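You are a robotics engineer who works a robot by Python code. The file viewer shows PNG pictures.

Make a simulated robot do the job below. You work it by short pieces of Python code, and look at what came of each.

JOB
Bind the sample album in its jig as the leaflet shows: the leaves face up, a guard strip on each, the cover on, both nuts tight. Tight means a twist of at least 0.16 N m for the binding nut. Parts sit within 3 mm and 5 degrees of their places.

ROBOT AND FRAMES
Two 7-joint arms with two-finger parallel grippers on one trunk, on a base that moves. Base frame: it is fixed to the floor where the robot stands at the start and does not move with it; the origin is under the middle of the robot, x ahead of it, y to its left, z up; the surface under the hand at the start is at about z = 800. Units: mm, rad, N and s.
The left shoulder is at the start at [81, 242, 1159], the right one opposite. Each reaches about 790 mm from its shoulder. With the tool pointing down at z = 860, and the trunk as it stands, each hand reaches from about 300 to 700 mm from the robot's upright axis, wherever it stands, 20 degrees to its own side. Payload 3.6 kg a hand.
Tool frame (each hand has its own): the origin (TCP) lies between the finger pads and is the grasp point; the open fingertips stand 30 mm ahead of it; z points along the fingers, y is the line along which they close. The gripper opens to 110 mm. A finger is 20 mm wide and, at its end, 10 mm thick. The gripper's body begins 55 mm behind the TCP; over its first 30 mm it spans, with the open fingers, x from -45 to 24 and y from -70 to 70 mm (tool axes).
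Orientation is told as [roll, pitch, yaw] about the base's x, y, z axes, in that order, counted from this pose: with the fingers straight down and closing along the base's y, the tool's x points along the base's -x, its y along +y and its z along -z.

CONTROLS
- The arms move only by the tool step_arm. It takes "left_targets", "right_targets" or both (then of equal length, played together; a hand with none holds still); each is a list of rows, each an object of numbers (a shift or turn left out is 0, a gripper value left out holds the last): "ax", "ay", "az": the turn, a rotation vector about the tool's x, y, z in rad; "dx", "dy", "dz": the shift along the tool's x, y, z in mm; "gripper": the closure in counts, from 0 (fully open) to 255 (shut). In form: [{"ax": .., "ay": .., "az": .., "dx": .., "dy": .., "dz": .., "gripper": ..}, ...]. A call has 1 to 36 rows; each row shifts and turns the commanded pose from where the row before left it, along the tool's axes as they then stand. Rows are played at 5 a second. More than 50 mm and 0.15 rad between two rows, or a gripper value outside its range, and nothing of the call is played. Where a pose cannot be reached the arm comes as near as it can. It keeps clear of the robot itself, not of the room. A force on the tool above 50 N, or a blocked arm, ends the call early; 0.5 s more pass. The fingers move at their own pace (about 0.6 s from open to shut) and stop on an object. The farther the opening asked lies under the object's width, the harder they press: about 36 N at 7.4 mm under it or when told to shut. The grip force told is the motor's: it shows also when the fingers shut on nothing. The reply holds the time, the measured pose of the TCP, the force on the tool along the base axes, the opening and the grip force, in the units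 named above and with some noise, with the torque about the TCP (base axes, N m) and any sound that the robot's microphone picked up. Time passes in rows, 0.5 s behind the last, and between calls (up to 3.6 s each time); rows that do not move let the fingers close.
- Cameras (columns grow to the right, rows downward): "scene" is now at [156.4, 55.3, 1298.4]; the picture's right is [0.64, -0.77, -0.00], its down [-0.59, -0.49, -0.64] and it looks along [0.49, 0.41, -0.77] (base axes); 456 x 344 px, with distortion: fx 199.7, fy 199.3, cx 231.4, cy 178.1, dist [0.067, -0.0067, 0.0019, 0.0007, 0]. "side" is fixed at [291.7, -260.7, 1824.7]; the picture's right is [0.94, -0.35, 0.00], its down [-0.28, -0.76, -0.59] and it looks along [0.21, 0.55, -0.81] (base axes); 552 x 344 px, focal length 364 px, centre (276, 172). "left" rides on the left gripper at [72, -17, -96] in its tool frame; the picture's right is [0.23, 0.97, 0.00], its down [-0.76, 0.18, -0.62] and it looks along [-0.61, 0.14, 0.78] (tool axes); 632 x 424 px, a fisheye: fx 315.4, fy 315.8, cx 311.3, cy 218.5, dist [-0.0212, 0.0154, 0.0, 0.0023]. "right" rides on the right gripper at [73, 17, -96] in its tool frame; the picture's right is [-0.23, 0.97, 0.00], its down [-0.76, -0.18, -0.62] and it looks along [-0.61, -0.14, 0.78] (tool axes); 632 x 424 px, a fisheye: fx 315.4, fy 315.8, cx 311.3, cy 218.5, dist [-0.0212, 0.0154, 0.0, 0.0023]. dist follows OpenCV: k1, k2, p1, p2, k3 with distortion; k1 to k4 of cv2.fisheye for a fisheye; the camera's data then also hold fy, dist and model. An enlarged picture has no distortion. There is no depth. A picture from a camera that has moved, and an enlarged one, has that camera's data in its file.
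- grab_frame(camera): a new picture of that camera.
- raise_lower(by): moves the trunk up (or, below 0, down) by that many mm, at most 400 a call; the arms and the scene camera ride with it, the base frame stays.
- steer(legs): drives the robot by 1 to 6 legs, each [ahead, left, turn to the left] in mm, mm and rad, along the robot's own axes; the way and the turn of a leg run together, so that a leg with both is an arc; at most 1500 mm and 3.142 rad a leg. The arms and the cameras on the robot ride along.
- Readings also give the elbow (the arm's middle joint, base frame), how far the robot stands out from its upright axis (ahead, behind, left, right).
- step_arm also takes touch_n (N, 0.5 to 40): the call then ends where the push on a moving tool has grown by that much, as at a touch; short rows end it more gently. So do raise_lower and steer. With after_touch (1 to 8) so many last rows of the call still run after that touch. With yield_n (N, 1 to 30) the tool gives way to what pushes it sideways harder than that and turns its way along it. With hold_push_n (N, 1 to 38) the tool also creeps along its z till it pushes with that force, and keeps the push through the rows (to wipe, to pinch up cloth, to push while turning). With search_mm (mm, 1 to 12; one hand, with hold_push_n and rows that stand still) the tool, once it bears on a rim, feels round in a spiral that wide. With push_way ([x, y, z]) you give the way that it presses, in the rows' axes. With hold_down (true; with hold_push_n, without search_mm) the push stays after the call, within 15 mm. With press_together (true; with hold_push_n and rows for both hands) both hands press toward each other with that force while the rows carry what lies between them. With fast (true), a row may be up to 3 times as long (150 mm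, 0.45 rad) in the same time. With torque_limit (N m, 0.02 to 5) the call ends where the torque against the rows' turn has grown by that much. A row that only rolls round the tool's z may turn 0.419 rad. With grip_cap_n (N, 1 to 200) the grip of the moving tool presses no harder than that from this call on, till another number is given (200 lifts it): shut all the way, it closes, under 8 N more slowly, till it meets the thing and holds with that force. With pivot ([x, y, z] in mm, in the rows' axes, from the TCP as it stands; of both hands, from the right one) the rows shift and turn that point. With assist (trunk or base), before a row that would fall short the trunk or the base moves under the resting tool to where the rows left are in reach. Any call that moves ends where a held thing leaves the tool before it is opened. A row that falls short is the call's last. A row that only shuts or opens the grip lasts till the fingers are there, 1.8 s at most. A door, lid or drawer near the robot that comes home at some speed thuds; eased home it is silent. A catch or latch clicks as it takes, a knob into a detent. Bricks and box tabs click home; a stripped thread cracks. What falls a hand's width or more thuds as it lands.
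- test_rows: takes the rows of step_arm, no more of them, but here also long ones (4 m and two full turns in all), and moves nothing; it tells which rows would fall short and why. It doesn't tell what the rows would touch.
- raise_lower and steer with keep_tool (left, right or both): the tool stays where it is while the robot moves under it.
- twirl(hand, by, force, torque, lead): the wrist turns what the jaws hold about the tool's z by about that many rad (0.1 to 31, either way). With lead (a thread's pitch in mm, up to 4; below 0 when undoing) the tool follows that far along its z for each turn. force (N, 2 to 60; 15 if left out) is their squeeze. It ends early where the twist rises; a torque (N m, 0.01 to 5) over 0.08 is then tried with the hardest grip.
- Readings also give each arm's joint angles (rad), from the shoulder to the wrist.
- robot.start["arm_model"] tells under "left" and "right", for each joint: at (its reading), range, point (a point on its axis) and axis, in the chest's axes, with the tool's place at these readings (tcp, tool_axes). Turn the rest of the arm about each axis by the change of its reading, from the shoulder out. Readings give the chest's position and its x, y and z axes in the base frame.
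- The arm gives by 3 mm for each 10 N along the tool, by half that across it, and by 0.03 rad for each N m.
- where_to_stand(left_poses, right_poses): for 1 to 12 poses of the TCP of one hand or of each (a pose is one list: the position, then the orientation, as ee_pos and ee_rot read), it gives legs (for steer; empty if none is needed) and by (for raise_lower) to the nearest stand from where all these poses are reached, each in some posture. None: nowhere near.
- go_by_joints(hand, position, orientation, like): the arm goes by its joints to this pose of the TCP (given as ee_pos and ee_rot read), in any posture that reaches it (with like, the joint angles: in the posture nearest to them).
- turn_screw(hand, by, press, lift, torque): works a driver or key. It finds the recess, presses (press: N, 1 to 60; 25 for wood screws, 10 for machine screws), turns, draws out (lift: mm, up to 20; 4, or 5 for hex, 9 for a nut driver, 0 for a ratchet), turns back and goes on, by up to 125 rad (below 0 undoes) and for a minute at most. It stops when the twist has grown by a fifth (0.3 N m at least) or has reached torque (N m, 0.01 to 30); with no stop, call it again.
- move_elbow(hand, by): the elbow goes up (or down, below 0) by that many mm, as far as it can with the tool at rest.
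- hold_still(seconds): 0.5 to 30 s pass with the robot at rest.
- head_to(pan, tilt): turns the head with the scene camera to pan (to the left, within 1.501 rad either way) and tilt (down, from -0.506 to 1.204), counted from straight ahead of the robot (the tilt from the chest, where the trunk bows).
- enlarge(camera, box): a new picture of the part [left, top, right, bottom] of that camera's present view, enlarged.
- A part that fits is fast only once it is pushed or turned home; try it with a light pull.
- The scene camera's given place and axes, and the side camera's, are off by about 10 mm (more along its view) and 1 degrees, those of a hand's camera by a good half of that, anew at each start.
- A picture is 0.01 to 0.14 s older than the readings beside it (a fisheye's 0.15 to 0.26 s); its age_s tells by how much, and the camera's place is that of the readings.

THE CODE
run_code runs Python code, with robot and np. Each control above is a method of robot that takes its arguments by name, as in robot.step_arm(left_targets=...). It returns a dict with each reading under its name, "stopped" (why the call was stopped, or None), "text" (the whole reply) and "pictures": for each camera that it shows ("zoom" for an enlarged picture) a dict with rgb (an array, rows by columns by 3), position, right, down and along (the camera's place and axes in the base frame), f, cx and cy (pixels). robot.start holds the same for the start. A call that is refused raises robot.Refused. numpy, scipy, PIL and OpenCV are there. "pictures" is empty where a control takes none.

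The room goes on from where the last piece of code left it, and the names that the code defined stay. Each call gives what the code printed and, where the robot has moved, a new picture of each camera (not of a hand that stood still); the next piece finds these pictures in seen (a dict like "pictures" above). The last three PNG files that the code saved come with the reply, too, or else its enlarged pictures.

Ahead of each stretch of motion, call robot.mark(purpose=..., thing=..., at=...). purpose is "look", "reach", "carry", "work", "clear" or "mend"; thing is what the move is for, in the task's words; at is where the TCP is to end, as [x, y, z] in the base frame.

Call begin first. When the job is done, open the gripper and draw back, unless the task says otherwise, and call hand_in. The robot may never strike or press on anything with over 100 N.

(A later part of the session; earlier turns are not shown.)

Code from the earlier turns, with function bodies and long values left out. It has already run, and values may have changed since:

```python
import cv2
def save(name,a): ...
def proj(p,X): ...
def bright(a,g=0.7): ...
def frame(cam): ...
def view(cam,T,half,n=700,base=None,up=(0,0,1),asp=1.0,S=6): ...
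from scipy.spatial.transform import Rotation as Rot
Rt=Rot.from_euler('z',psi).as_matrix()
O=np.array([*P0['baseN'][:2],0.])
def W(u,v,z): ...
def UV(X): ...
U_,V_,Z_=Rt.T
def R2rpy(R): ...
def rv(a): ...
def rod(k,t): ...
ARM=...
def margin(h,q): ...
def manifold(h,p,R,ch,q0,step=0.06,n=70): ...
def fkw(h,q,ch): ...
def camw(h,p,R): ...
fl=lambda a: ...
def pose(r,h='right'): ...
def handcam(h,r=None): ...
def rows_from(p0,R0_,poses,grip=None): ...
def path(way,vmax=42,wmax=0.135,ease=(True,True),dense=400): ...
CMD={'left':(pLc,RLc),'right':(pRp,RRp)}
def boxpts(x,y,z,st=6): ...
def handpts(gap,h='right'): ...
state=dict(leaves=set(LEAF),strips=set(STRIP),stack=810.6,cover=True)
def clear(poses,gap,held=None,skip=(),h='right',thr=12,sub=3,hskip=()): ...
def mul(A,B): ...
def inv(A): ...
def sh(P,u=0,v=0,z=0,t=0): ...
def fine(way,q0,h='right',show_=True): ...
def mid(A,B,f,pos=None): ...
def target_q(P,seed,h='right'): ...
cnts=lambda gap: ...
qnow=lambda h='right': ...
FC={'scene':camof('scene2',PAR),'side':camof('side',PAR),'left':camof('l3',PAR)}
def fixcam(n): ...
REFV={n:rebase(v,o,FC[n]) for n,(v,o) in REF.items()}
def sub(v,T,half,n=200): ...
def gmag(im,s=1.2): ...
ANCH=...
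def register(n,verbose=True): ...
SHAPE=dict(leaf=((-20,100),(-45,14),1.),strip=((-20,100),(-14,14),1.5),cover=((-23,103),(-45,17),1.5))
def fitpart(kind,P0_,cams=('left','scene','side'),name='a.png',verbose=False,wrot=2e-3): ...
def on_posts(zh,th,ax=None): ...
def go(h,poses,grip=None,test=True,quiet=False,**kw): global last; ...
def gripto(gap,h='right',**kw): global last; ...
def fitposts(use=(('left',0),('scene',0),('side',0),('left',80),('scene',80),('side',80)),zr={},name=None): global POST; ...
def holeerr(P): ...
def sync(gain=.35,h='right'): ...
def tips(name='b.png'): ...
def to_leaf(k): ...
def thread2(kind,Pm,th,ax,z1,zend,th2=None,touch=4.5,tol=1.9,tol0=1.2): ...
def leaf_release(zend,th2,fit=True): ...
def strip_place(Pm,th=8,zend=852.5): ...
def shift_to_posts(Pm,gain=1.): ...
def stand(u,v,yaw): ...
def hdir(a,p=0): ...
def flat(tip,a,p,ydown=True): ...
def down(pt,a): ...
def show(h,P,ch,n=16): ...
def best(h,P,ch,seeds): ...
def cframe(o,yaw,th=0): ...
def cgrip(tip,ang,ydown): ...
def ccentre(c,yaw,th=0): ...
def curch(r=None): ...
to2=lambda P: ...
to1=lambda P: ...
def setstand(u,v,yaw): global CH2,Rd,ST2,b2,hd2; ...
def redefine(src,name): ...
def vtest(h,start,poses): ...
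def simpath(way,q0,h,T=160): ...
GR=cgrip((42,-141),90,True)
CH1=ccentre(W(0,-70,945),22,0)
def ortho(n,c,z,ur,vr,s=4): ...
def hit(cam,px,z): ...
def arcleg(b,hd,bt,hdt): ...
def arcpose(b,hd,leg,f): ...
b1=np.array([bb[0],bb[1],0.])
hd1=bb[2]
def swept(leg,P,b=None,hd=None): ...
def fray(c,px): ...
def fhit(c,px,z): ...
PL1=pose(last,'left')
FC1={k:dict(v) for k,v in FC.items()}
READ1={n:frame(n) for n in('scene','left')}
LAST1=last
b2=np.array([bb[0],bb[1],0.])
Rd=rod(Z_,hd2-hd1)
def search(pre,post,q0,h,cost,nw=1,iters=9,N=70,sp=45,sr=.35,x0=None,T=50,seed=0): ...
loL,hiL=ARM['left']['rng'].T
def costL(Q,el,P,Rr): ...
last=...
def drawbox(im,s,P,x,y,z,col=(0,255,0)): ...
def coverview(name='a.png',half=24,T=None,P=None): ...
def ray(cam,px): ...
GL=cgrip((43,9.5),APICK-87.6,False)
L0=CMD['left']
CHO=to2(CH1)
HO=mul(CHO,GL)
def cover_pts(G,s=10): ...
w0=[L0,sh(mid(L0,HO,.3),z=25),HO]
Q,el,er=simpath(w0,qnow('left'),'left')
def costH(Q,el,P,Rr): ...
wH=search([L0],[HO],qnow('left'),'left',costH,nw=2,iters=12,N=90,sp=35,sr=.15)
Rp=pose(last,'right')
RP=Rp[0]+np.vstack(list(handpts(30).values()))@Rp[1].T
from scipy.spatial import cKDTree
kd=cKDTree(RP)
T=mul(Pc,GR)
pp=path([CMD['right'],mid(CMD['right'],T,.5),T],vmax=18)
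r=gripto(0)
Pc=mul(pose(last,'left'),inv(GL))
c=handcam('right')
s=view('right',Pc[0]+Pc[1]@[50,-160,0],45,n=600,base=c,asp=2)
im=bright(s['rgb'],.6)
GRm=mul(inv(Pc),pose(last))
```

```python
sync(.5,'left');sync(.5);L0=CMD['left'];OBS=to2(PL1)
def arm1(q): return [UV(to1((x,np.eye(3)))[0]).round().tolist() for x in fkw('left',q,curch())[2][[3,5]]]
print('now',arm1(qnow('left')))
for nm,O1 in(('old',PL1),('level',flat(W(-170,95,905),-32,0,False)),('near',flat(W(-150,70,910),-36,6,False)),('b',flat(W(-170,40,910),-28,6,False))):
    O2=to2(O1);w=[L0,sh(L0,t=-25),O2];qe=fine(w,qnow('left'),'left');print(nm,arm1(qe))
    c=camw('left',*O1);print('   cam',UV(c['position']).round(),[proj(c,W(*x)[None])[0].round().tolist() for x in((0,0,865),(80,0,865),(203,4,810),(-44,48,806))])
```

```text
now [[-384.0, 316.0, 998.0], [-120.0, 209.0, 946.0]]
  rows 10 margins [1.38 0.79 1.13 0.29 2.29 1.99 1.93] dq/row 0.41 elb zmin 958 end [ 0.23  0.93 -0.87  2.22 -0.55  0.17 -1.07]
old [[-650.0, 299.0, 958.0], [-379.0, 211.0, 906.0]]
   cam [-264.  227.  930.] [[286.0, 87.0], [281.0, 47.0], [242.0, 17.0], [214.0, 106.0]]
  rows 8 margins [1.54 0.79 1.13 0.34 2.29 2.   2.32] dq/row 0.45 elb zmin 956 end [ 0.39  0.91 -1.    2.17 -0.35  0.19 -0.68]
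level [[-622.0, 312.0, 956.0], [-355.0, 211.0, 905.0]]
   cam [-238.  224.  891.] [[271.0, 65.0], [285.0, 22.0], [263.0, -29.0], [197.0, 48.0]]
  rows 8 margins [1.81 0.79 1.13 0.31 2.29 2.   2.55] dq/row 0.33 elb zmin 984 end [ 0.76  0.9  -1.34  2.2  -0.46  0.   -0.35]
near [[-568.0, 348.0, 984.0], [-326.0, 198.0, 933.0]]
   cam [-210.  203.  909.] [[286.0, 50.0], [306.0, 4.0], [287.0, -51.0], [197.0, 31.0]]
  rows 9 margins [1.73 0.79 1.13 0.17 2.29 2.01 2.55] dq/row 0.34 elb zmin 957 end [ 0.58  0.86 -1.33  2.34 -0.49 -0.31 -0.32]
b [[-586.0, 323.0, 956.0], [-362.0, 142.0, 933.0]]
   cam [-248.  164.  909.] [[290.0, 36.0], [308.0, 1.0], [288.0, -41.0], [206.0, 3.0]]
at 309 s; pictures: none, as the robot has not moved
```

```python
B0=sh(L0,t=-35);qb=fine([L0,B0],qnow('left'),'left',show_=False);qO=np.array(LAST1['left_joint angles'])
S=[fkw('left',qb+(qO-qb)*f,curch())[:2] for f in np.linspace(0,1,14)]
Pc=mul(pose(last),inv(GR));kd=cKDTree(Pc[0]+boxpts((-23,103),(-169,17),(-2,2),6)@Pc[1].T);HP=np.vstack(list(handpts(20,'left').values()))
dc=[round(kd.query(s[0]+HP@s[1].T)[0].min()) for s in S];cl=clear(S,20,h='left',skip=('lefthand',),thr=60)
print([UV(s[0]).round().astype(int).tolist() for s in S],dc,cl)
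robot.mark(purpose='clear',thing='cover',at=fl(OBS[0]))
pp=[L0,L0]+path([L0,B0],vmax=16,ease=(True,False))
r=go('left',pp,grip=cnts(20));print('right',r['right_finger_gap'],np.round(np.array(r.get('right_mean force',r['right_ft_force']))@Rt,1))
if min(dc)>20 and all(v[0]>20 for v in cl.values()):
    r=robot.go_by_joints(hand='left',position=fl(OBS[0]),orientation=[float(x) for x in R2rpy(OBS[1])],like=[float(x) for x in qO]);last=r
    print(r['stopped'],r['t'],UV(to1(pose(r,'left'))[0]).round(1),qnow('left'),arm1(qnow('left')));CMD['left']=OBS
```

```text
[[-92, -631, 945], [-120, -647, 957], [-144, -657, 971], [-162, -662, 983], [-174, -661, 994], [-182, -657, 1002], [-186, -648, 1007], [-186, -637, 1006], [-184, -622, 1001], [-181, -604, 991], [-179, -582, 975], [-179, -557, 954], [-183, -529, 928], [-192, -497, 900]] [25, 2, 4, 10, 23, 34, 42, 45, 48, 47, 58, 84, 113, 147] {}
t=310.3  tcp [ -90.3 -631.6  944.9] F [0.7 0.4 0.1] gap 20.2 q [ 1.16  0.46 -1.42  1.52 -0.58  0.87 -0.45] err [ 1.3 -0.5 -0.4] [-0.002 -0.001  0.002]
right 3.3 [ 0.2 -0.5 -0.2]
at 310 s; pictures: scene, left, side
```

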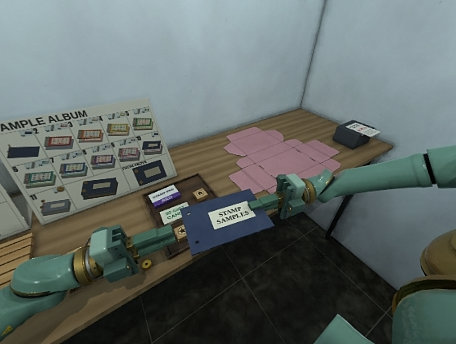

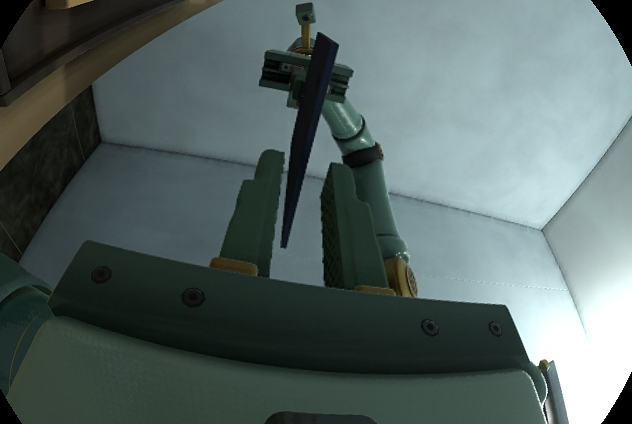

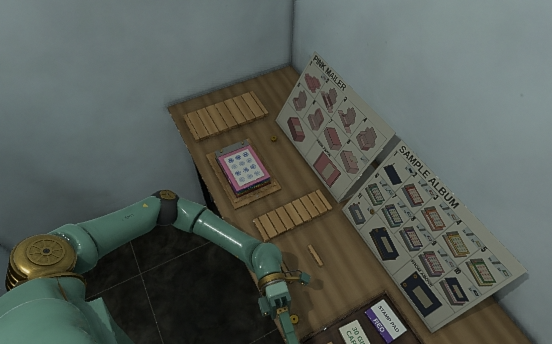

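```python
L0=CMD['left'];b_,R_d=b2.copy(),Rd.copy()
def costO(Q,el,P,Rr):
    m=np.minimum(Q-loL,hiL-Q).min(1);mm=np.array([.3,.36,.4,.15,.4,.4,.4])
    ev=(((el[:,-1]-b_)@R_d+b1)-O)@V_
    tip=P+28*Rr[...,2];d=kd.query(tip.reshape(-1,3))[0].reshape(P.shape[:2])
    return np.maximum(mm-m,0).sum(1)*25+np.maximum(ev-190,0)*.12+np.maximum(26-d,0).max(1)*.5+np.maximum(890-P[...,2].min(1),0)*.3
wO=search([L0],[OBS],qnow('left'),'left',costO,nw=2,iters=12,N=90,sp=35,sr=.25)
qe=fine(wO,qnow('left'),'left');print(arm1(qe));pp=path(wO,vmax=38,wmax=.125);print([UV(p[0]).round().astype(int).tolist() for p in pp])
print(robot.test_rows(left_targets=rows_from(*L0,pp))['text'],clear(pp,20,h='left',skip=('lefthand',),thr=40),[round(kd.query(s[0]+HP@s[1].T)[0].min()) for s in pp])
```

```text
cost 12.87 [[-13.89, -3.06, 22.46, 0.2, 0.14, 0.01], [-7.7, -12.62, 0.45, -0.1, 0.07, 0.25]]
  rows 12 margins [1.21 0.88 0.85 0.29 1.62 2.01 2.46] dq/row 0.27 elb zmin 924 end [ 0.06  0.82 -0.64  2.22 -1.22  0.32 -0.54]
[[-663.0, 261.0, 931.0], [-379.0, 211.0, 906.0]]
[[-97, -627, 947], [-108, -618, 949], [-126, -604, 952], [-142, -589, 952], [-149, -581, 947], [-154, -576, 940], [-158, -571, 931], [-163, -564, 921], [-175, -544, 910], [-185, -522, 904], [-191, -508, 901], [-194, -502, 900]]
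every row is in reach {} [28, 33, 43, 53, 58, 62, 67, 75, 96, 120, 136, 143]
at 310 s; pictures: scene, side
```

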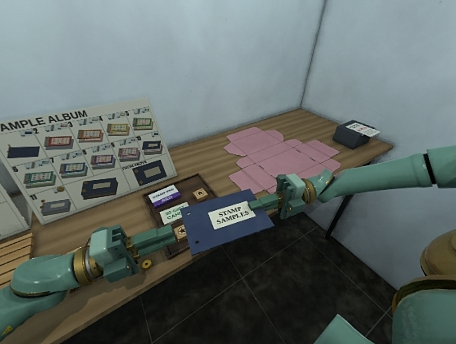

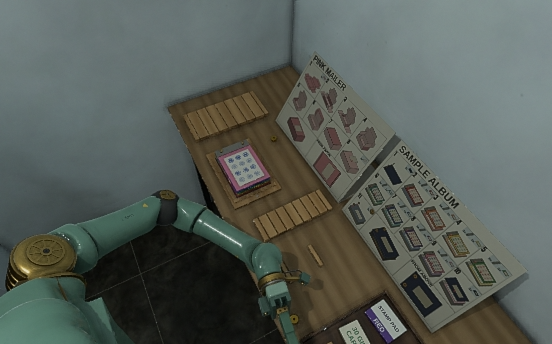

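```python
gp=np.interp(np.arange(len(pp)),[4,len(pp)-1],[20,110]);print(clear(pp,gp,h='left',skip=('lefthand',),thr=40))
r=go('left',pp,grip=[cnts(x) for x in gp]);print(arm1(qnow('left')))
ez=r['left_elbow'][2]
r=robot.move_elbow(hand='left',by=float(868-ez));last=r
print(r['stopped'],r['t'],UV(to1(pose(r,'left'))[0]).round(1),qnow('left'),arm1(qnow('left')),r['stands out'],r['right_finger_gap'])
```

```text
{}
t=313.2  tcp [-194.6 -502.7  899.9] F [-0.1 -0.2 -0.5] gap 109.9 q [ 0.06  0.81 -0.64  2.22 -1.25  0.32 -0.5 ] err [-0.5 -0.7 -0.2] [ 0.001  0.003 -0.001]
[[-662.0, 261.0, 931.0], [-378.0, 210.0, 907.0]]
None 314.4 [-211.   119.4  900.1] [-0.192  0.304 -0.175  2.225 -1.866  1.    -0.49 ] [[-648.0, 113.0, 869.0], [-378.0, 210.0, 907.0]] [455.0, 319.0, 392.0, 611.0] 3.3
at 314 s; pictures: scene, left, side
```

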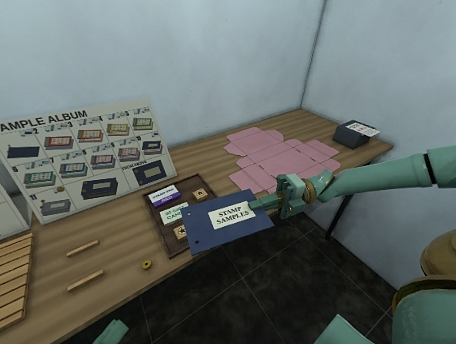

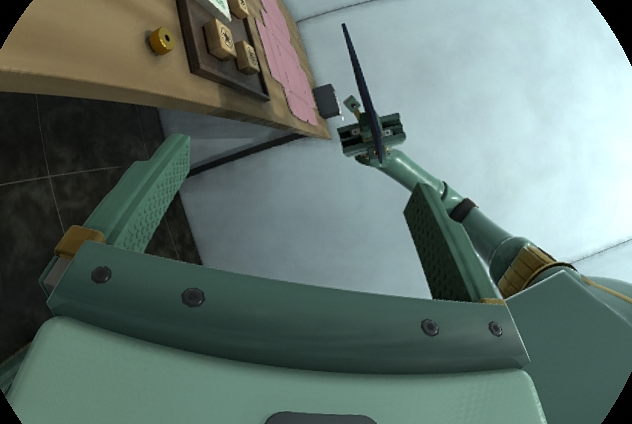

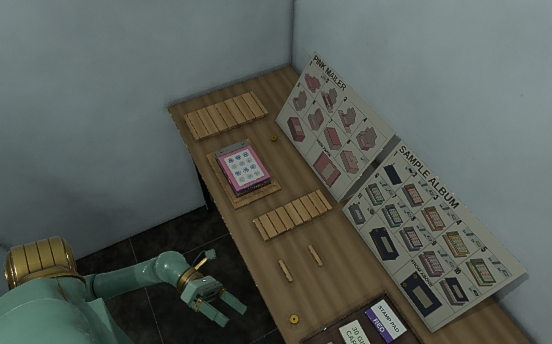

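```python
c=handcam('left');s=view('left',W(-44,-582,807),16,n=480,base=c,asp=1.3);b=view('side',W(-44,-582,807),16,n=480,base=fixcam('side'),asp=1.3)
save('a.png',bright(np.hstack([s['rgb'],b['rgb']]),.6));print('left cam',UV(c['position']).round())
bb=last['robot x, y, heading'];b2=np.array([bb[0],bb[1],0.]);hd2=bb[2];Rd=rod(Z_,hd2-hd1)
leg=arcleg(b2,hd2,b1,hd1);print(leg)
for h,gp,held in(('left',110,None),('right',3,cover_pts(GR))):
    S=swept(leg,pose(last,h),b2,hd2);print(h,clear(S,gp,held,h=h,skip=('lefthand',),thr=60))
robot.mark(purpose='carry',thing='cover',at=fl(mul(on_posts(857,10),GR)[0]))
r=robot.steer(legs=[leg]);last=r;print(r['stopped'],r['t'],r['robot x, y, heading'],b1,hd1)
for h in('left','right'): print(h,UV(pose(r,h)[0]).round(1),qnow(h),r[h+'_finger_gap'])
```

```text
left cam [-176. -385.  930.]
[245.39073624106817, 389.3924603518758, 0.585]
left {('finger', 'table'): (45.6, 6)}
right {('body', 'stack'): (50.4, 14)}
None 317.7 [-20.0, 335.2, 0.762] [-18.8 334.3   0. ] 0.765
left [-211.5  116.   899.6] [-0.19   0.307 -0.176  2.225 -1.864  0.997 -0.489] 109.9
right [  36.2 -158.   946.6] [ 0.935  1.494 -1.449  1.841 -0.15   1.206 -1.103] 3.3
at 318 s; pictures: scene, right, left, side, a.png
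```

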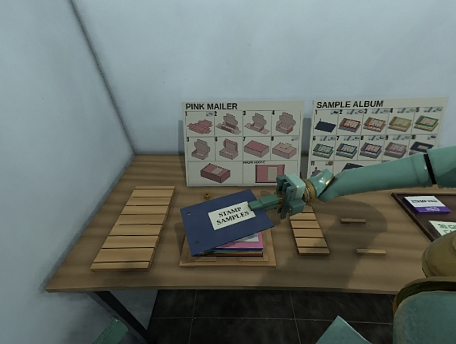

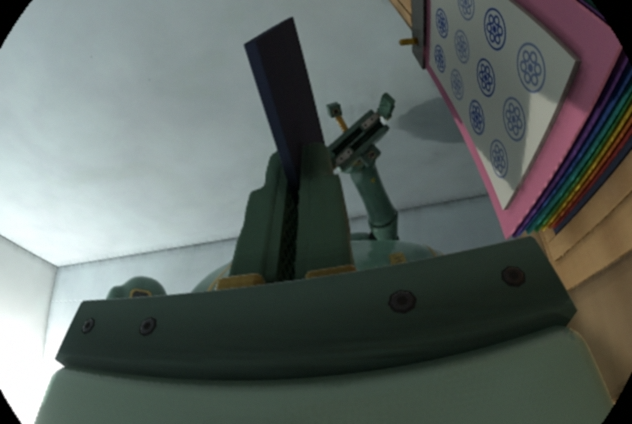

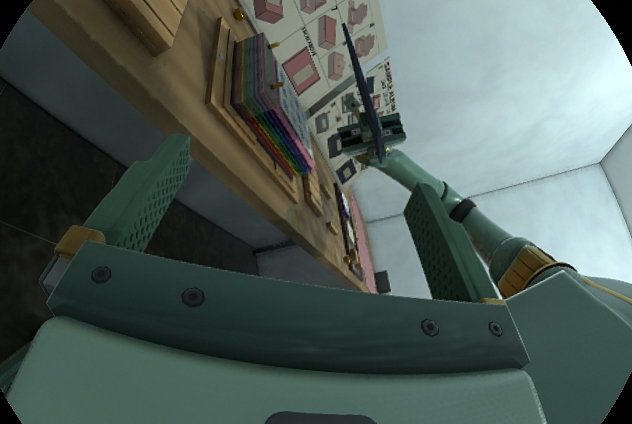

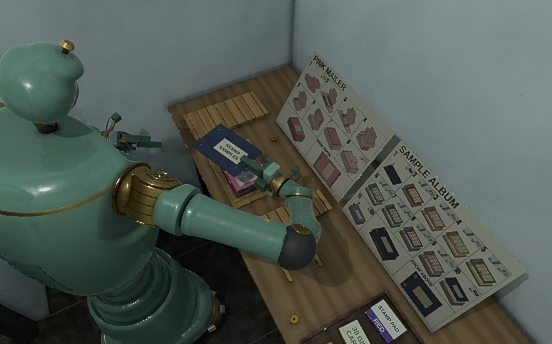

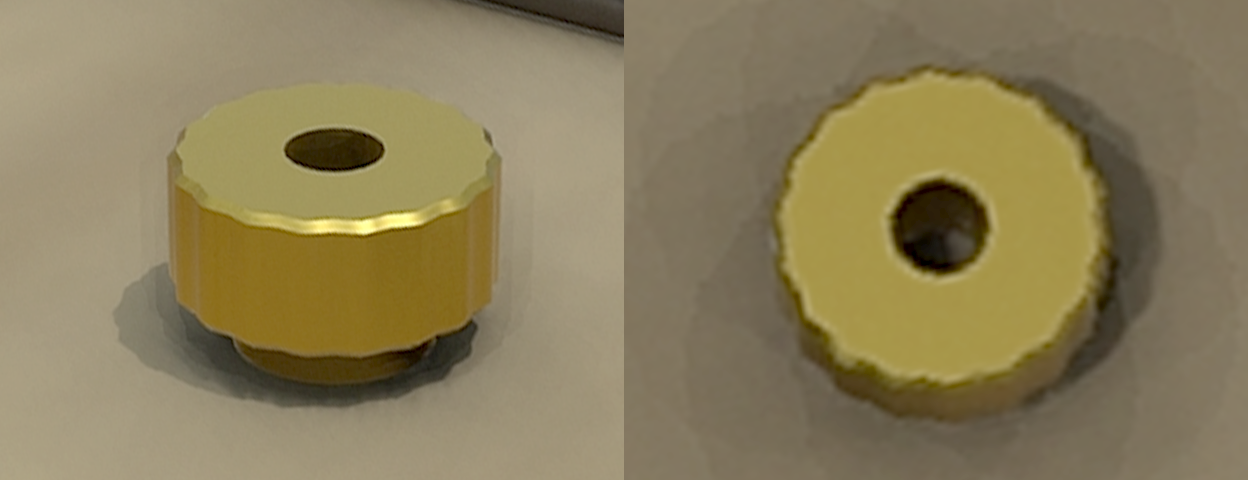

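```python
def camR(c): return np.stack([c['right'],c['down'],c['along']],1)
for n in('scene','left'):
    new=frame(n);old=READ1[n];D=camR(new)@camR(old).T
    if n=='scene': D=rod(Z_,last['robot x, y, heading'][2]-hd1);
    q=dict(FC1[n]);q['position']=new['position']+D@(FC1[n]['position']-old['position'])
    for k in('right','down','along'): q[k]=D@FC1[n][k]
    FC[n]=q;print(n,((new['position']-old['position'])@Rt).round(2),(Rot.from_matrix(camR(new)@camR(old).T).as_rotvec()@Rt).round(4));c=register(n)
CMD['right']=pose(last);CMD['left']=pose(last,'left')
def cmp(n,T,half=16):
    a=sub(REFV[n],W(*T),half,300);b=view(n,W(*T),half,n=300,base=fixcam(n));return np.vstack([a['rgb'],b['rgb']])
save('a.png',bright(np.hstack([cmp('left',ANCH['left'][0]),cmp('left',ANCH['left'][1]),cmp('left',(80,0,860)),cmp('scene',ANCH['scene'][0]),cmp('scene',ANCH['scene'][1])]),.6))
print({n:REFV[n]['rgb'].shape for n in REFV})
```

```text
scene [-4.93  2.59 -0.3 ] [-0.    -0.    -0.008]
  reg scene [(-4.03, 3.95, 0.25), (-1.7, -0.02, 0.92)]
left [-1.02 -4.41  1.  ] [-0.003  0.005 -0.005]
  reg left [(0.11, 0.89, 0.87), (0.4, 0.85, 0.65)]
{'left': (700, 1470, 3), 'scene': (760, 1557, 3), 'side': (1100, 1375, 3)}
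at 318 s; pictures: a.png
```

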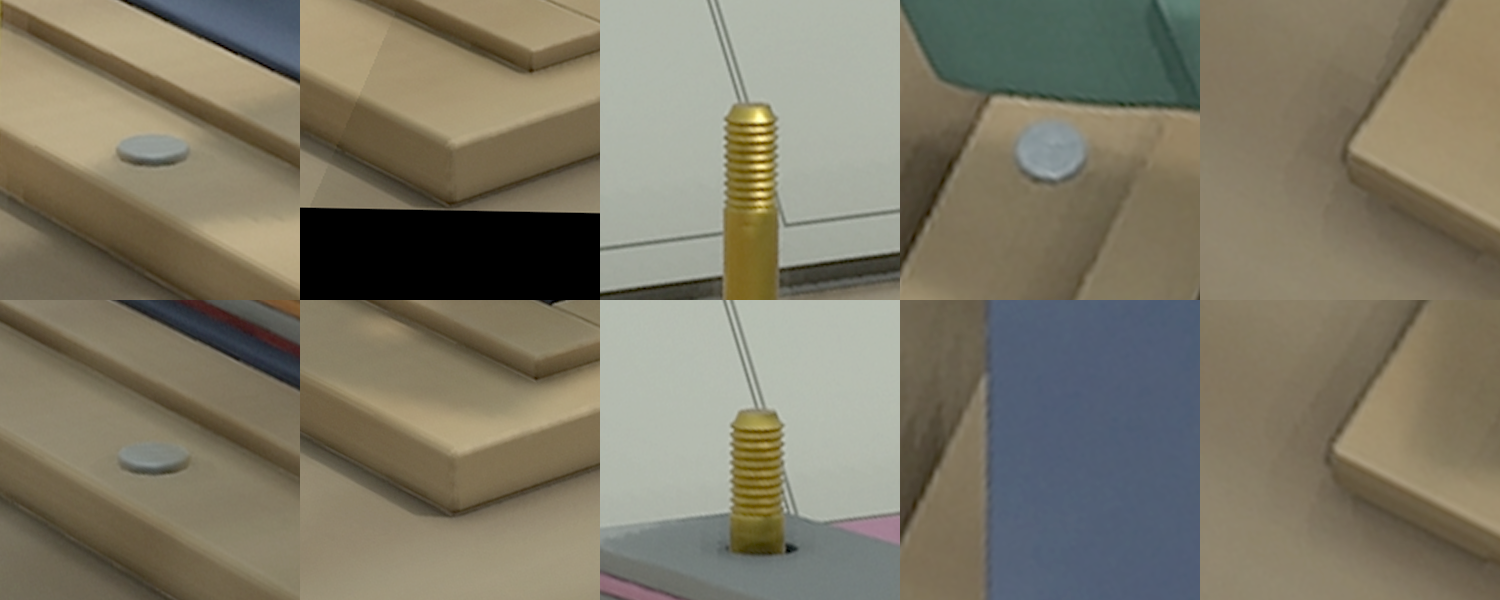

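```python
for n in('scene','left'):
    c=register(n,False);FC[n]=dict(FC[n],position=c['position'])
fitposts(use=(('left',0),('left',80)),zr={'left':(862,853)});POST=np.array([[-.59,-.40],[-.59,-.13]])
SHAPE['cover']=((-23,103),(-45,17),1.9);GR=(GRm[0]*[1,1,0],GR[1])
E=mul(on_posts(873,6.5),GR);A=CMD['right']
w=[A,sh(mid(A,E,.6),z=8),E];fine(w,qnow());pp=path(w,vmax=22,wmax=.1)
print(clear(pp,3.3,cover_pts(GR),thr=12),clear([mul(on_posts(855.5,6),GR)],16,thr=12))
robot.mark(purpose='carry',thing='cover',at=fl(mul(on_posts(855.5,6),GR)[0]))
r=go('right',pp+[pp[-1]]*3)
Pm=fitpart('cover',on_posts(873,6.5),verbose=True);print(holeerr(Pm))
```

```text
posts u -0.92 v -0.14 -0.03 res [-0.01  0.  ]
  rows 6 margins [1.96 1.01 1.02 0.54 2.45 1.66 1.51] dq/row 0.18 elb zmin 1124 end [ 0.81  1.54 -1.54  1.97  0.42  0.85 -1.49]
{('held', 'postN'): (6.0, 6), ('held', 'postF'): (6.2, 6)} {('finger', 'stack'): (0.7, 0)}
t=320.3  tcp [  43.3 -169.2  890.8] F [-0.3 -0.   0. ] gap 3.3 q [ 0.79  1.54 -1.52  1.97  0.42  0.85 -1.49] err [ 0.7 -0.8 -1.4] [-0.001 -0.003 -0.   ]
  reg left [(0.01, -0.15, 0.8), (0.2, -0.18, 0.7)]
  reg scene [(-1.18, 0.04, 0.48), (-0.63, -0.24, 0.93)]
  holes [ -0.69  -1.66 871.73] [ 79.31  -1.97 871.74] normal [0.    0.105 0.994] score 0.599
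[-0.097 -1.263 -1.84 ]
at 320 s; pictures: scene, right, side, a.png
```

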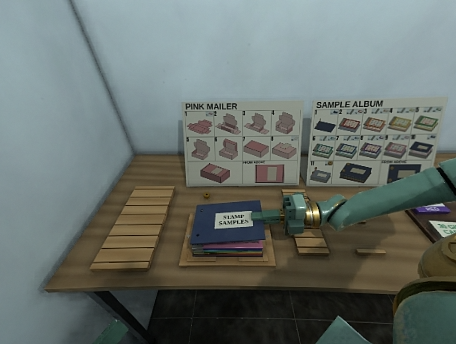

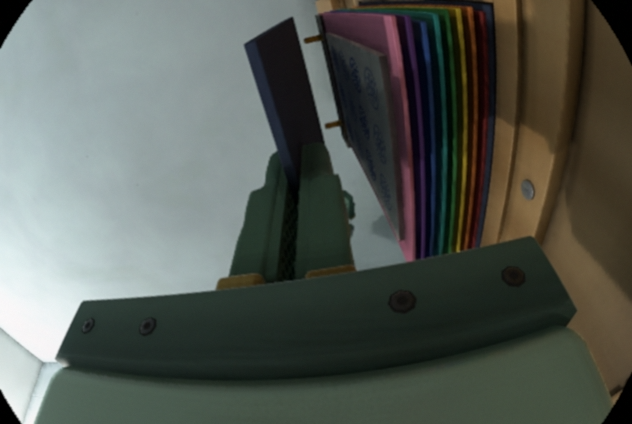

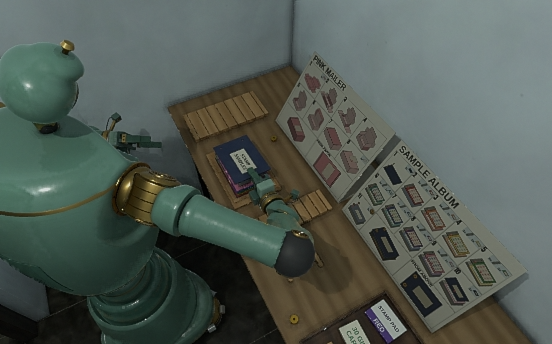

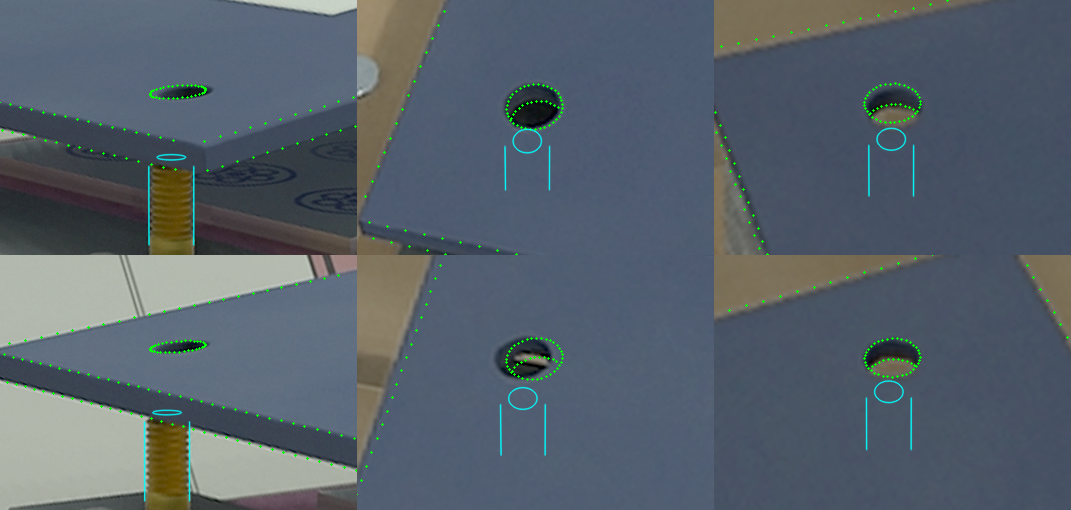

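```python
def refine(n,pts,half=9):
    """turn and shift camera n so that patches of the reference view match"""
    for it in range(2):
        c=fixcam(n);A=[];b=[]
        for T in pts:
            X=W(*T);a=sub(REFV[n],X,half,half*12);v=view(n,X,half+4,n=(half+4)*12,base=c)
            m=cv2.matchTemplate(np.sqrt(gmag(v['rgb'],1.6)),np.sqrt(gmag(a['rgb'],1.6)),cv2.TM_CCOEFF_NORMED);j,i=np.unravel_index(m.argmax(),m.shape)
            if not(0<i<m.shape[1]-1 and 0<j<m.shape[0]-1) or m.max()<.55: print('   skip',T,round(m.max(),2));continue
            di=.5*(m[j,i-1]-m[j,i+1])/(m[j,i-1]-2*m[j,i]+m[j,i+1]);dj=.5*(m[j-1,i]-m[j+1,i])/(m[j-1,i]-2*m[j,i]+m[j+1,i]);d=np.array([i+di-24,j+dj-24])/6
            print('  ',T,d.round(2),round(m.max(),2));r_=X-c['position']
            for k,e in enumerate((v['right'],v['down'])): A.append(np.r_[e,np.cross(r_,e)/500]);b.append(-d[k])
        A=np.array(A);x=np.linalg.solve(A.T@A+np.diag([.01]*3+[.003]*3),A.T@np.array(b));R=rv(x[3:]/500);print(x.round(2))
        q=dict(FC[n]);q['position']=q['position']+x[:3]
        for k in('right','down','along'): q[k]=R@q[k]
        FC[n]=q
ref=REFV['scene'];save('b.png',bright(ref['rgb'],.6))
refine('scene',[(-44.8,48.5,806),(124,49,806),(-45,-201,806),(-35,29,810),(-35,-45,810),(-35,-110,810),(39.7,40.2,807.6),(-35,-181,810)])
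SHAPE['cover']=((-22,102),(-45,16),2.)
Pm=fitpart('cover',on_posts(872,6.3),verbose=True);print(holeerr(Pm))
```

```text
(-44.8, 48.5, 806) [-0.62 -0.23] 0.94
   (124, 49, 806) [-1.51  0.06] 0.86
   (-45, -201, 806) [-1.68 -0.38] 0.89
   (-35, 29, 810) [-0.81 -0.29] 0.94
   (-35, -45, 810) [-0.92 -0.27] 0.9
   (-35, -110, 810) [-0.98 -0.39] 0.9
   skip (39.7, 40.2, 807.6) 0.47
   (-35, -181, 810) [-1.5  -0.33] 0.94
[-1.03 -0.19  1.19  0.08  0.02 -2.16]
   (-44.8, 48.5, 806) [-0.07  0.05] 0.93
   (124, 49, 806) [-0.02 -0.04] 0.87
   (-45, -201, 806) [-0.09 -0.06] 0.88
   (-35, 29, 810) [ 0.11 -0.01] 0.92
   (-35, -45, 810) [-0.06  0.1 ] 0.87
   (-35, -110, 810) [0.12 0.01] 0.9
   skip (39.7, 40.2, 807.6) 0.47
   (-35, -181, 810) [-0.04  0.04] 0.91
[ 0.17  0.24  0.25 -0.16  0.24 -0.16]
  reg left [(0.01, -0.15, 0.8), (0.2, -0.17, 0.7)]
  reg scene [(0.05, 0.07, 0.47), (-0.09, 0.01, 0.94)]
  holes [ -0.49  -1.74 871.39] [ 79.51  -1.48 871.56] normal [-0.002  0.106  0.994] score 0.624
[ 0.1   -1.34  -1.346]
at 320 s; pictures: b.png, a.png
```

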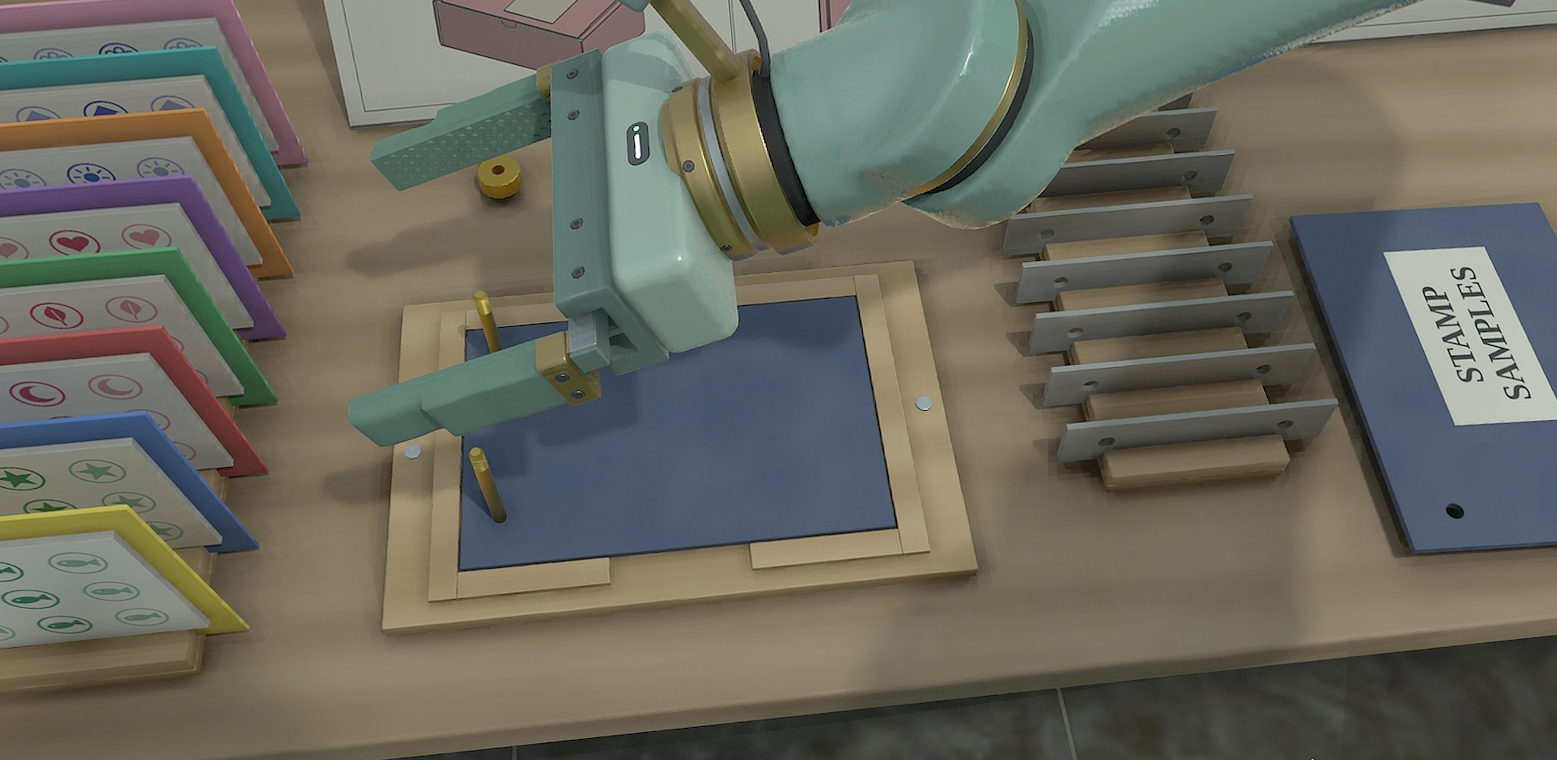

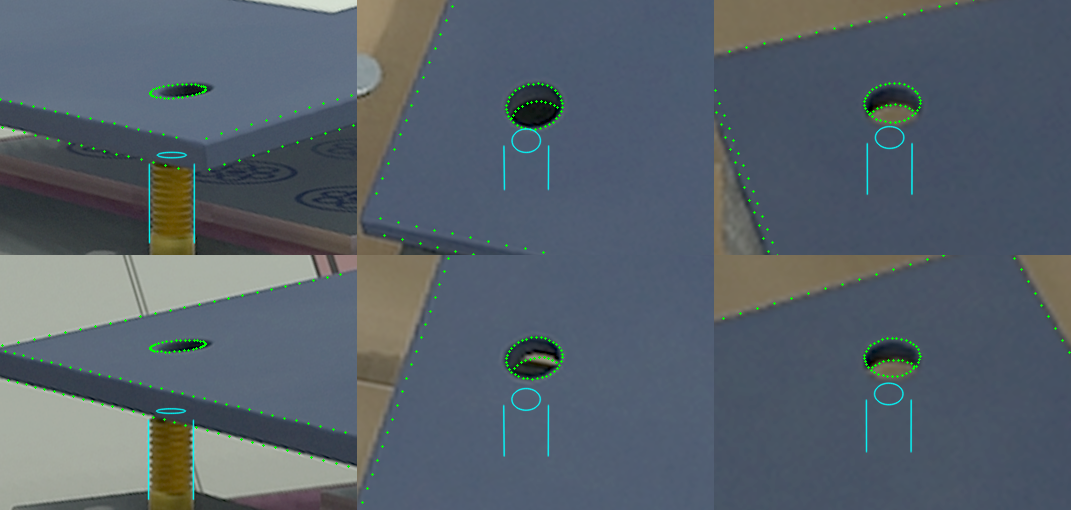

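```python
SHAPE['cover']=((-23,103),(-45,16.5),2.)
Ge=mul(inv(Pm),mid(CMD['right'],pose(last),.7));th=6.3
T1=mul(on_posts(869,th),Ge);T2=mul(on_posts(863,th),Ge);T3=mul(on_posts(856,th),Ge)
pp=[T1]+path([T1,T2,T3],vmax=4)
r=go('right',pp+[pp[-1]]*2,touch_n=5.5)
zz=UV(mul(pose(last),inv(Ge))[0])[2];Pm=fitpart('cover',on_posts(zz,th));print(holeerr(Pm))
```

```text
t=322.3  tcp [  42.2 -166.3  876.6] F [-0.1 -0.9  0.1] gap 3.3 q [ 0.77  1.5  -1.53  1.92  0.42  0.87 -1.52] err [-0.8  1.3  0.2] [ 0.003 -0.003 -0.   ]
  holes [  0.21   0.   855.6 ] [ 80.21   0.41 855.62] normal [-0.001  0.109  0.994] score 0.607
[0.797 0.4   0.538]
at 323 s; pictures: scene, right, side, a.png
```

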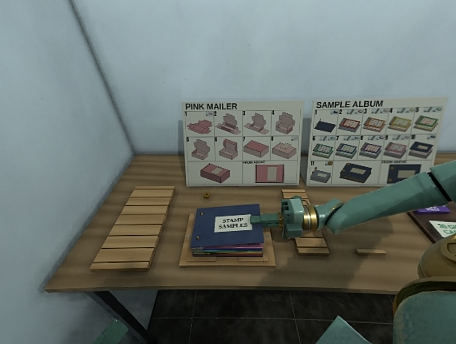

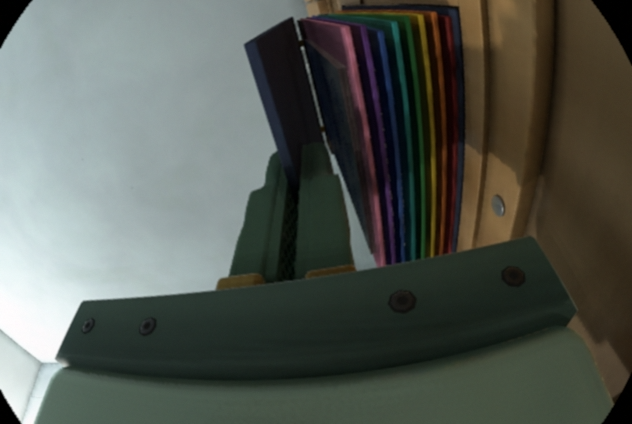

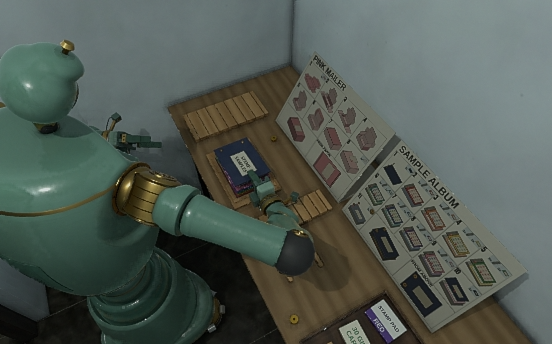

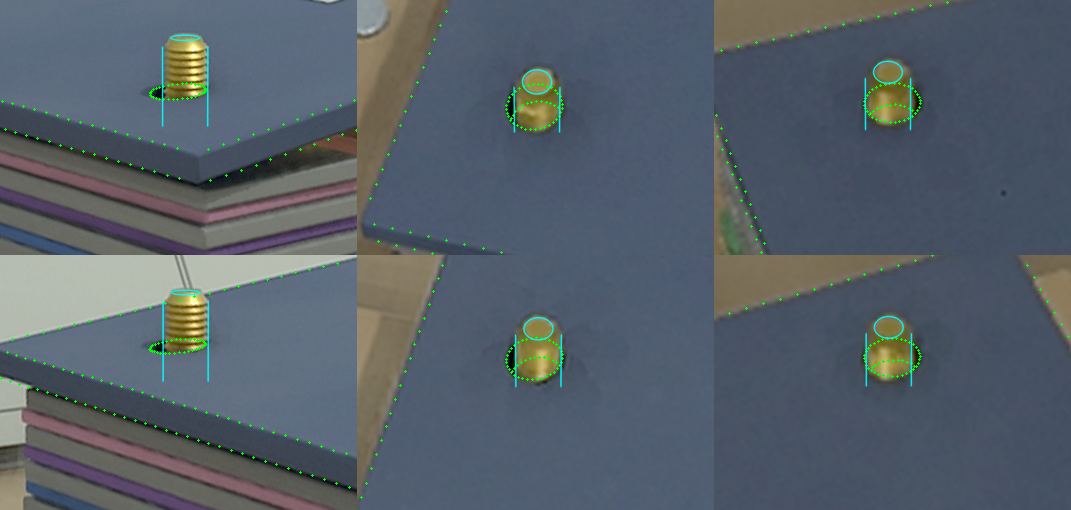

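```python
sync(.5);A=CMD['right'];Bk=(A[0]-40*V_+1.5*Z_,A[1])
def topdown(pt,ax):   # ax: heading of the tool's x (camera side), table frame
    x=hdir(ax);return (np.array(pt,float),np.stack([x,np.cross(-Z_,x),-Z_],1))
NB=W(-44,-582.2,0);NA=W(203.3,3.7,0)
def env(skip=(),_env=globals().get('_env0',env)):
    E=_env(skip)
    if not any('tray'.startswith(s) for s in skip): E['tray']=np.array(((-70,200),(-900,-625),(800,835)),float)
    if not any('battens'.startswith(s) for s in skip): E['battens']=np.array(((-10,72),(-490,-410),(800,812)),float)
    if state.get('nutA_gone'): E.pop('nutA',None)
    return E
state['stack']=852.8
q0=fine([A,Bk],qnow(),show_=False);loR,hiR=ARM['right']['rng'].T
for ax in(-60,-30,0,30):
    PB=topdown(NB+872*Z_,ax);w=[A,Bk,sh(mid(Bk,PB,.5),z=30),sh(PB,z=15),PB];print(ax,end='');qe=fine(w,qnow())
    for ax2 in(0,40):
        PP=topdown(W(0,0,905),ax2);print('      ->post',ax2,end='');fine([PB,sh(mid(PB,PP,.4),z=30),PP],qe)
```

```text
-60  rows 17 margins [1.08 0.2  0.95 0.3  2.15 1.79 1.46] dq/row 0.16 elb zmin 1120 end [-0.05  2.27 -1.54  2.06  0.71  0.33 -0.71]
      ->post 0  rows 17 margins [ 0.53 -1.13  1.03 -0.06  1.74  2.19  2.29] dq/row 0.19 elb zmin 1326 end [-0.63  3.69 -0.12  1.93  0.77  0.67 -0.06]
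      ->post 40  rows 17 margins [ 0.53 -1.01  1.03 -0.06  1.97  2.29  2.27] dq/row 0.18 elb zmin 1335 end [-0.62  3.58 -0.03  1.93  0.59  0.57 -0.57]
-30  rows 16 margins [1.22 0.21 0.97 0.35 2.45 1.79 1.46] dq/row 0.15 elb zmin 1120 end [ 0.08  2.27 -1.58  2.06  0.38  0.26 -0.91]
      ->post 0  rows 17 margins [ 0.53 -1.1   0.99 -0.06  1.92  2.21  2.1 ] dq/row 0.18 elb zmin 1329 end [-0.62  3.67 -0.1   1.93  0.74  0.65 -0.02]
      ->post 40  rows 17 margins [ 0.53 -0.98  0.99 -0.06  2.16  2.32  2.1 ] dq/row 0.18 elb zmin 1338 end [-0.62  3.55 -0.    1.93  0.53  0.55 -0.51]
0  rows 15 margins [1.34 0.22 0.95 0.4  2.45 1.79 1.46] dq/row 0.16 elb zmin 1120 end [ 0.19  2.27 -1.62  2.06  0.02  0.24 -1.09]
      ->post 0  rows 17 margins [ 0.53 -1.07  0.96 -0.06  2.08  2.24  1.91] dq/row 0.18 elb zmin 1333 end [-0.62  3.64 -0.07  1.93  0.7   0.62  0.02]
      ->post 40  rows 17 margins [ 0.53 -0.95  0.96 -0.06  2.33  2.34  1.91] dq/row 0.18 elb zmin 1339 end [-0.62  3.52  0.02  1.93  0.46  0.52 -0.44]
30  rows 16 margins [1.44 0.22 0.91 0.43 2.45 1.78 1.46] dq/row 0.15 elb zmin 1120 end [ 0.29  2.27 -1.65  2.06 -0.34  0.25 -1.29]
      ->post 0  rows 17 margins [ 0.53 -1.04  0.93 -0.06  2.19  2.27  1.72] dq/row 0.18 elb zmin 1336 end [-0.62  3.61 -0.05  1.93  0.64  0.59  0.08]
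      ->post 40  rows 17 margins [ 0.53 -0.92  0.93 -0.06  2.46  2.36  1.72] dq/row 0.18 elb zmin 1339 end [-0.62  3.48  0.05  1.93  0.38  0.5  -0.36]
at 323 s; pictures: none, as the robot has not moved
```

```python
for nm,P in(('B',topdown(NB+872*Z_,0)),('near',topdown(W(0,0,895),0)),('A',topdown(NA+835*Z_,0))):
    print(nm)
    for sd in([.5,1.5,-1.5,2.,-.8,1.,-1.],[.5,1.,-1.,2.,1.5,-1.,2.]):
        M=manifold('right',P[0],P[1],curch(),target_q(P,sd),n=110)
        for q,ps in M[::max(1,len(M)//11)]: print('    %.2f'%margin('right',q).min(),q.round(2),UV(ps[3]).round())
        print()
```

```text
B
    0.08 [-1.08  2.4  -1.27  2.06  1.28  1.17 -2.45] [  60. -362. 1219.]
    0.24 [-0.7   2.33 -1.34  2.06  1.22  0.82 -2.32] [  29. -404. 1278.]
    0.28 [-0.35  2.28 -1.44  2.06  1.06  0.53 -2.12] [ -13. -446. 1316.]
    0.30 [-0.09  2.27 -1.53  2.06  0.77  0.35 -1.82] [ -49. -477. 1332.]
    0.30 [ 0.07  2.27 -1.58  2.06  0.41  0.27 -1.46] [ -73. -495. 1337.]
    0.30 [ 0.19  2.27 -1.62  2.06  0.03  0.24 -1.1 ] [ -90. -508. 1338.]
    0.29 [ 0.3   2.27 -1.65  2.06 -0.36  0.25 -0.75] [-107. -519. 1337.]
    0.28 [ 0.43  2.28 -1.7   2.06 -0.76  0.3  -0.42] [-128. -533. 1335.]
    0.26 [ 0.63  2.3  -1.75  2.06 -1.16  0.43 -0.15] [-161. -552. 1325.]
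    0.22 [ 0.93  2.35 -1.83  2.06 -1.5   0.67 -0.03] [-210. -578. 1299.]
    0.15 [ 1.25  2.42 -1.89  2.06 -1.78  0.98 -0.06] [-261. -597. 1253.]
    0.06 [ 1.57  2.5  -1.91  2.06 -2.03  1.32 -0.17] [-302. -605. 1191.]

    0.09 [ 0.34  2.28 -1.67  2.06  2.78 -0.26  2.64] [-114. -523. 1337.]
    0.13 [ 0.35  2.28 -1.67  2.06  2.73 -0.27  2.68] [-116. -525. 1337.]
    0.17 [ 0.37  2.28 -1.67  2.06  2.69 -0.27  2.72] [-118. -526. 1336.]
    0.21 [ 0.38  2.28 -1.68  2.06  2.65 -0.28  2.76] [-120. -528. 1336.]
    0.20 [ 0.4   2.28 -1.68  2.06  2.61 -0.28  2.8 ] [-123. -530. 1335.]
    0.16 [ 0.41  2.28 -1.69  2.06  2.57 -0.29  2.84] [-126. -531. 1335.]
    0.12 [ 0.43  2.28 -1.7   2.06  2.53 -0.3   2.88] [-128. -533. 1335.]
    0.08 [ 0.45  2.28 -1.7   2.06  2.49 -0.31  2.92] [-131. -535. 1334.]

near
    0.06 [ 1.18  0.6  -1.12  1.92 -2.8   2.29  0.98] [  41. -280. 1026.]
    0.19 [ 1.26  0.63 -1.22  1.92 -2.67  2.17  1.08] [  50. -282. 1045.]
    0.31 [ 1.35  0.65 -1.33  1.92 -2.55  2.05  1.17] [  57. -283. 1065.]
    0.42 [ 1.45  0.67 -1.45  1.92 -2.44  1.94  1.26] [  63. -283. 1087.]
    0.54 [ 1.55  0.67 -1.58  1.92 -2.33  1.82  1.33] [  67. -281. 1109.]
    0.59 [ 1.65  0.66 -1.71  1.92 -2.22  1.7   1.4 ] [  70. -277. 1133.]
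    0.59 [ 1.76  0.65 -1.84  1.92 -2.11  1.58  1.46] [  71. -271. 1157.]
    0.59 [ 1.86  0.62 -1.97  1.92 -2.01  1.46  1.51] [  69. -264. 1182.]
    0.47 [ 1.97  0.58 -2.1   1.92 -1.9   1.33  1.56] [  65. -255. 1206.]
    0.34 [ 2.06  0.52 -2.22  1.92 -1.79  1.21  1.59] [  58. -243. 1231.]
    0.22 [ 2.15  0.46 -2.34  1.92 -1.67  1.08  1.61] [  49. -229. 1255.]
    0.11 [ 2.22  0.38 -2.45  1.92 -1.54  0.95  1.62] [  36. -214. 1277.]

    0.06 [ 0.95  0.46 -0.81  1.92  2.2  -2.81 -0.22] [   4. -265.  968.]
    0.22 [ 1.    0.51 -0.88  1.92  2.12 -2.64 -0.33] [  15. -270.  982.]
    0.39 [ 1.08  0.55 -0.98  1.92  2.05 -2.47 -0.42] [  27. -276. 1001.]
    0.55 [ 1.17  0.6  -1.1   1.92  2.01 -2.31 -0.49] [  40. -280. 1023.]
    0.59 [ 1.27  0.63 -1.24  1.92  1.98 -2.16 -0.55] [  50. -283. 1047.]
    0.59 [ 1.39  0.66 -1.38  1.92  1.97 -2.01 -0.6 ] [  59. -283. 1073.]
    0.59 [ 1.5   0.67 -1.52  1.92  1.96 -1.87 -0.65] [  65. -282. 1099.]
    0.59 [ 1.63  0.67 -1.67  1.92  1.96 -1.73 -0.69] [  69. -278. 1126.]
    0.59 [ 1.75  0.65 -1.82  1.92  1.96 -1.6  -0.74] [  71. -272. 1154.]
    0.59 [ 1.86  0.62 -1.97  1.92  1.97 -1.46 -0.79] [  69. -264. 1181.]
    0.46 [ 1.97  0.57 -2.11  1.92  1.99 -1.32 -0.84] [  65. -254. 1209.]
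    0.32 [ 2.08  0.51 -2.25  1.92  2.02 -1.18 -0.9 ] [  57. -240. 1236.]
    0.19 [ 2.17  0.44 -2.37  1.92  2.07 -1.04 -0.97] [  45. -225. 1262.]
    0.07 [ 2.25  0.35 -2.49  1.92  2.13 -0.9  -1.05] [  31. -207. 1285.]

A
    0.08 [ 1.23  0.45 -0.97  1.   -2.78  1.95  0.41] [  37. -233. 1032.]
    0.19 [ 1.27  0.48 -1.07  1.   -2.67  1.9   0.46] [  42. -236. 1042.]
    0.31 [ 1.32  0.5  -1.18  1.   -2.56  1.84  0.51] [  46. -238. 1052.]
    0.42 [ 1.37  0.51 -1.29  1.   -2.44  1.77  0.55] [  50. -239. 1063.]
    0.53 [ 1.42  0.52 -1.4   1.   -2.33  1.71  0.6 ] [  54. -239. 1073.]
    0.64 [ 1.47  0.52 -1.51  1.   -2.23  1.65  0.63] [  57. -239. 1085.]
    0.75 [ 1.52  0.53 -1.62  1.   -2.12  1.59  0.66] [  59. -237. 1096.]
    0.83 [ 1.57  0.52 -1.74  1.   -2.01  1.52  0.69] [  61. -234. 1107.]
    0.71 [ 1.62  0.51 -1.85  1.   -1.89  1.46  0.71] [  61. -231. 1118.]
    0.60 [ 1.67  0.49 -1.96  1.   -1.78  1.4   0.73] [  62. -226. 1129.]
    0.49 [ 1.72  0.47 -2.08  1.   -1.67  1.34  0.74] [  61. -221. 1140.]
    0.38 [ 1.77  0.45 -2.19  1.   -1.55  1.28  0.74] [  60. -215. 1150.]
    0.27 [ 1.81  0.42 -2.3   1.   -1.43  1.22  0.73] [  58. -207. 1160.]
    0.16 [ 1.84  0.39 -2.4   1.   -1.3   1.17  0.72] [  56. -200. 1169.]
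    0.06 [ 1.88  0.35 -2.51  1.   -1.18  1.12  0.7 ] [  52. -191. 1177.]
at 323 s; pictures: none, as the robot has not moved
```

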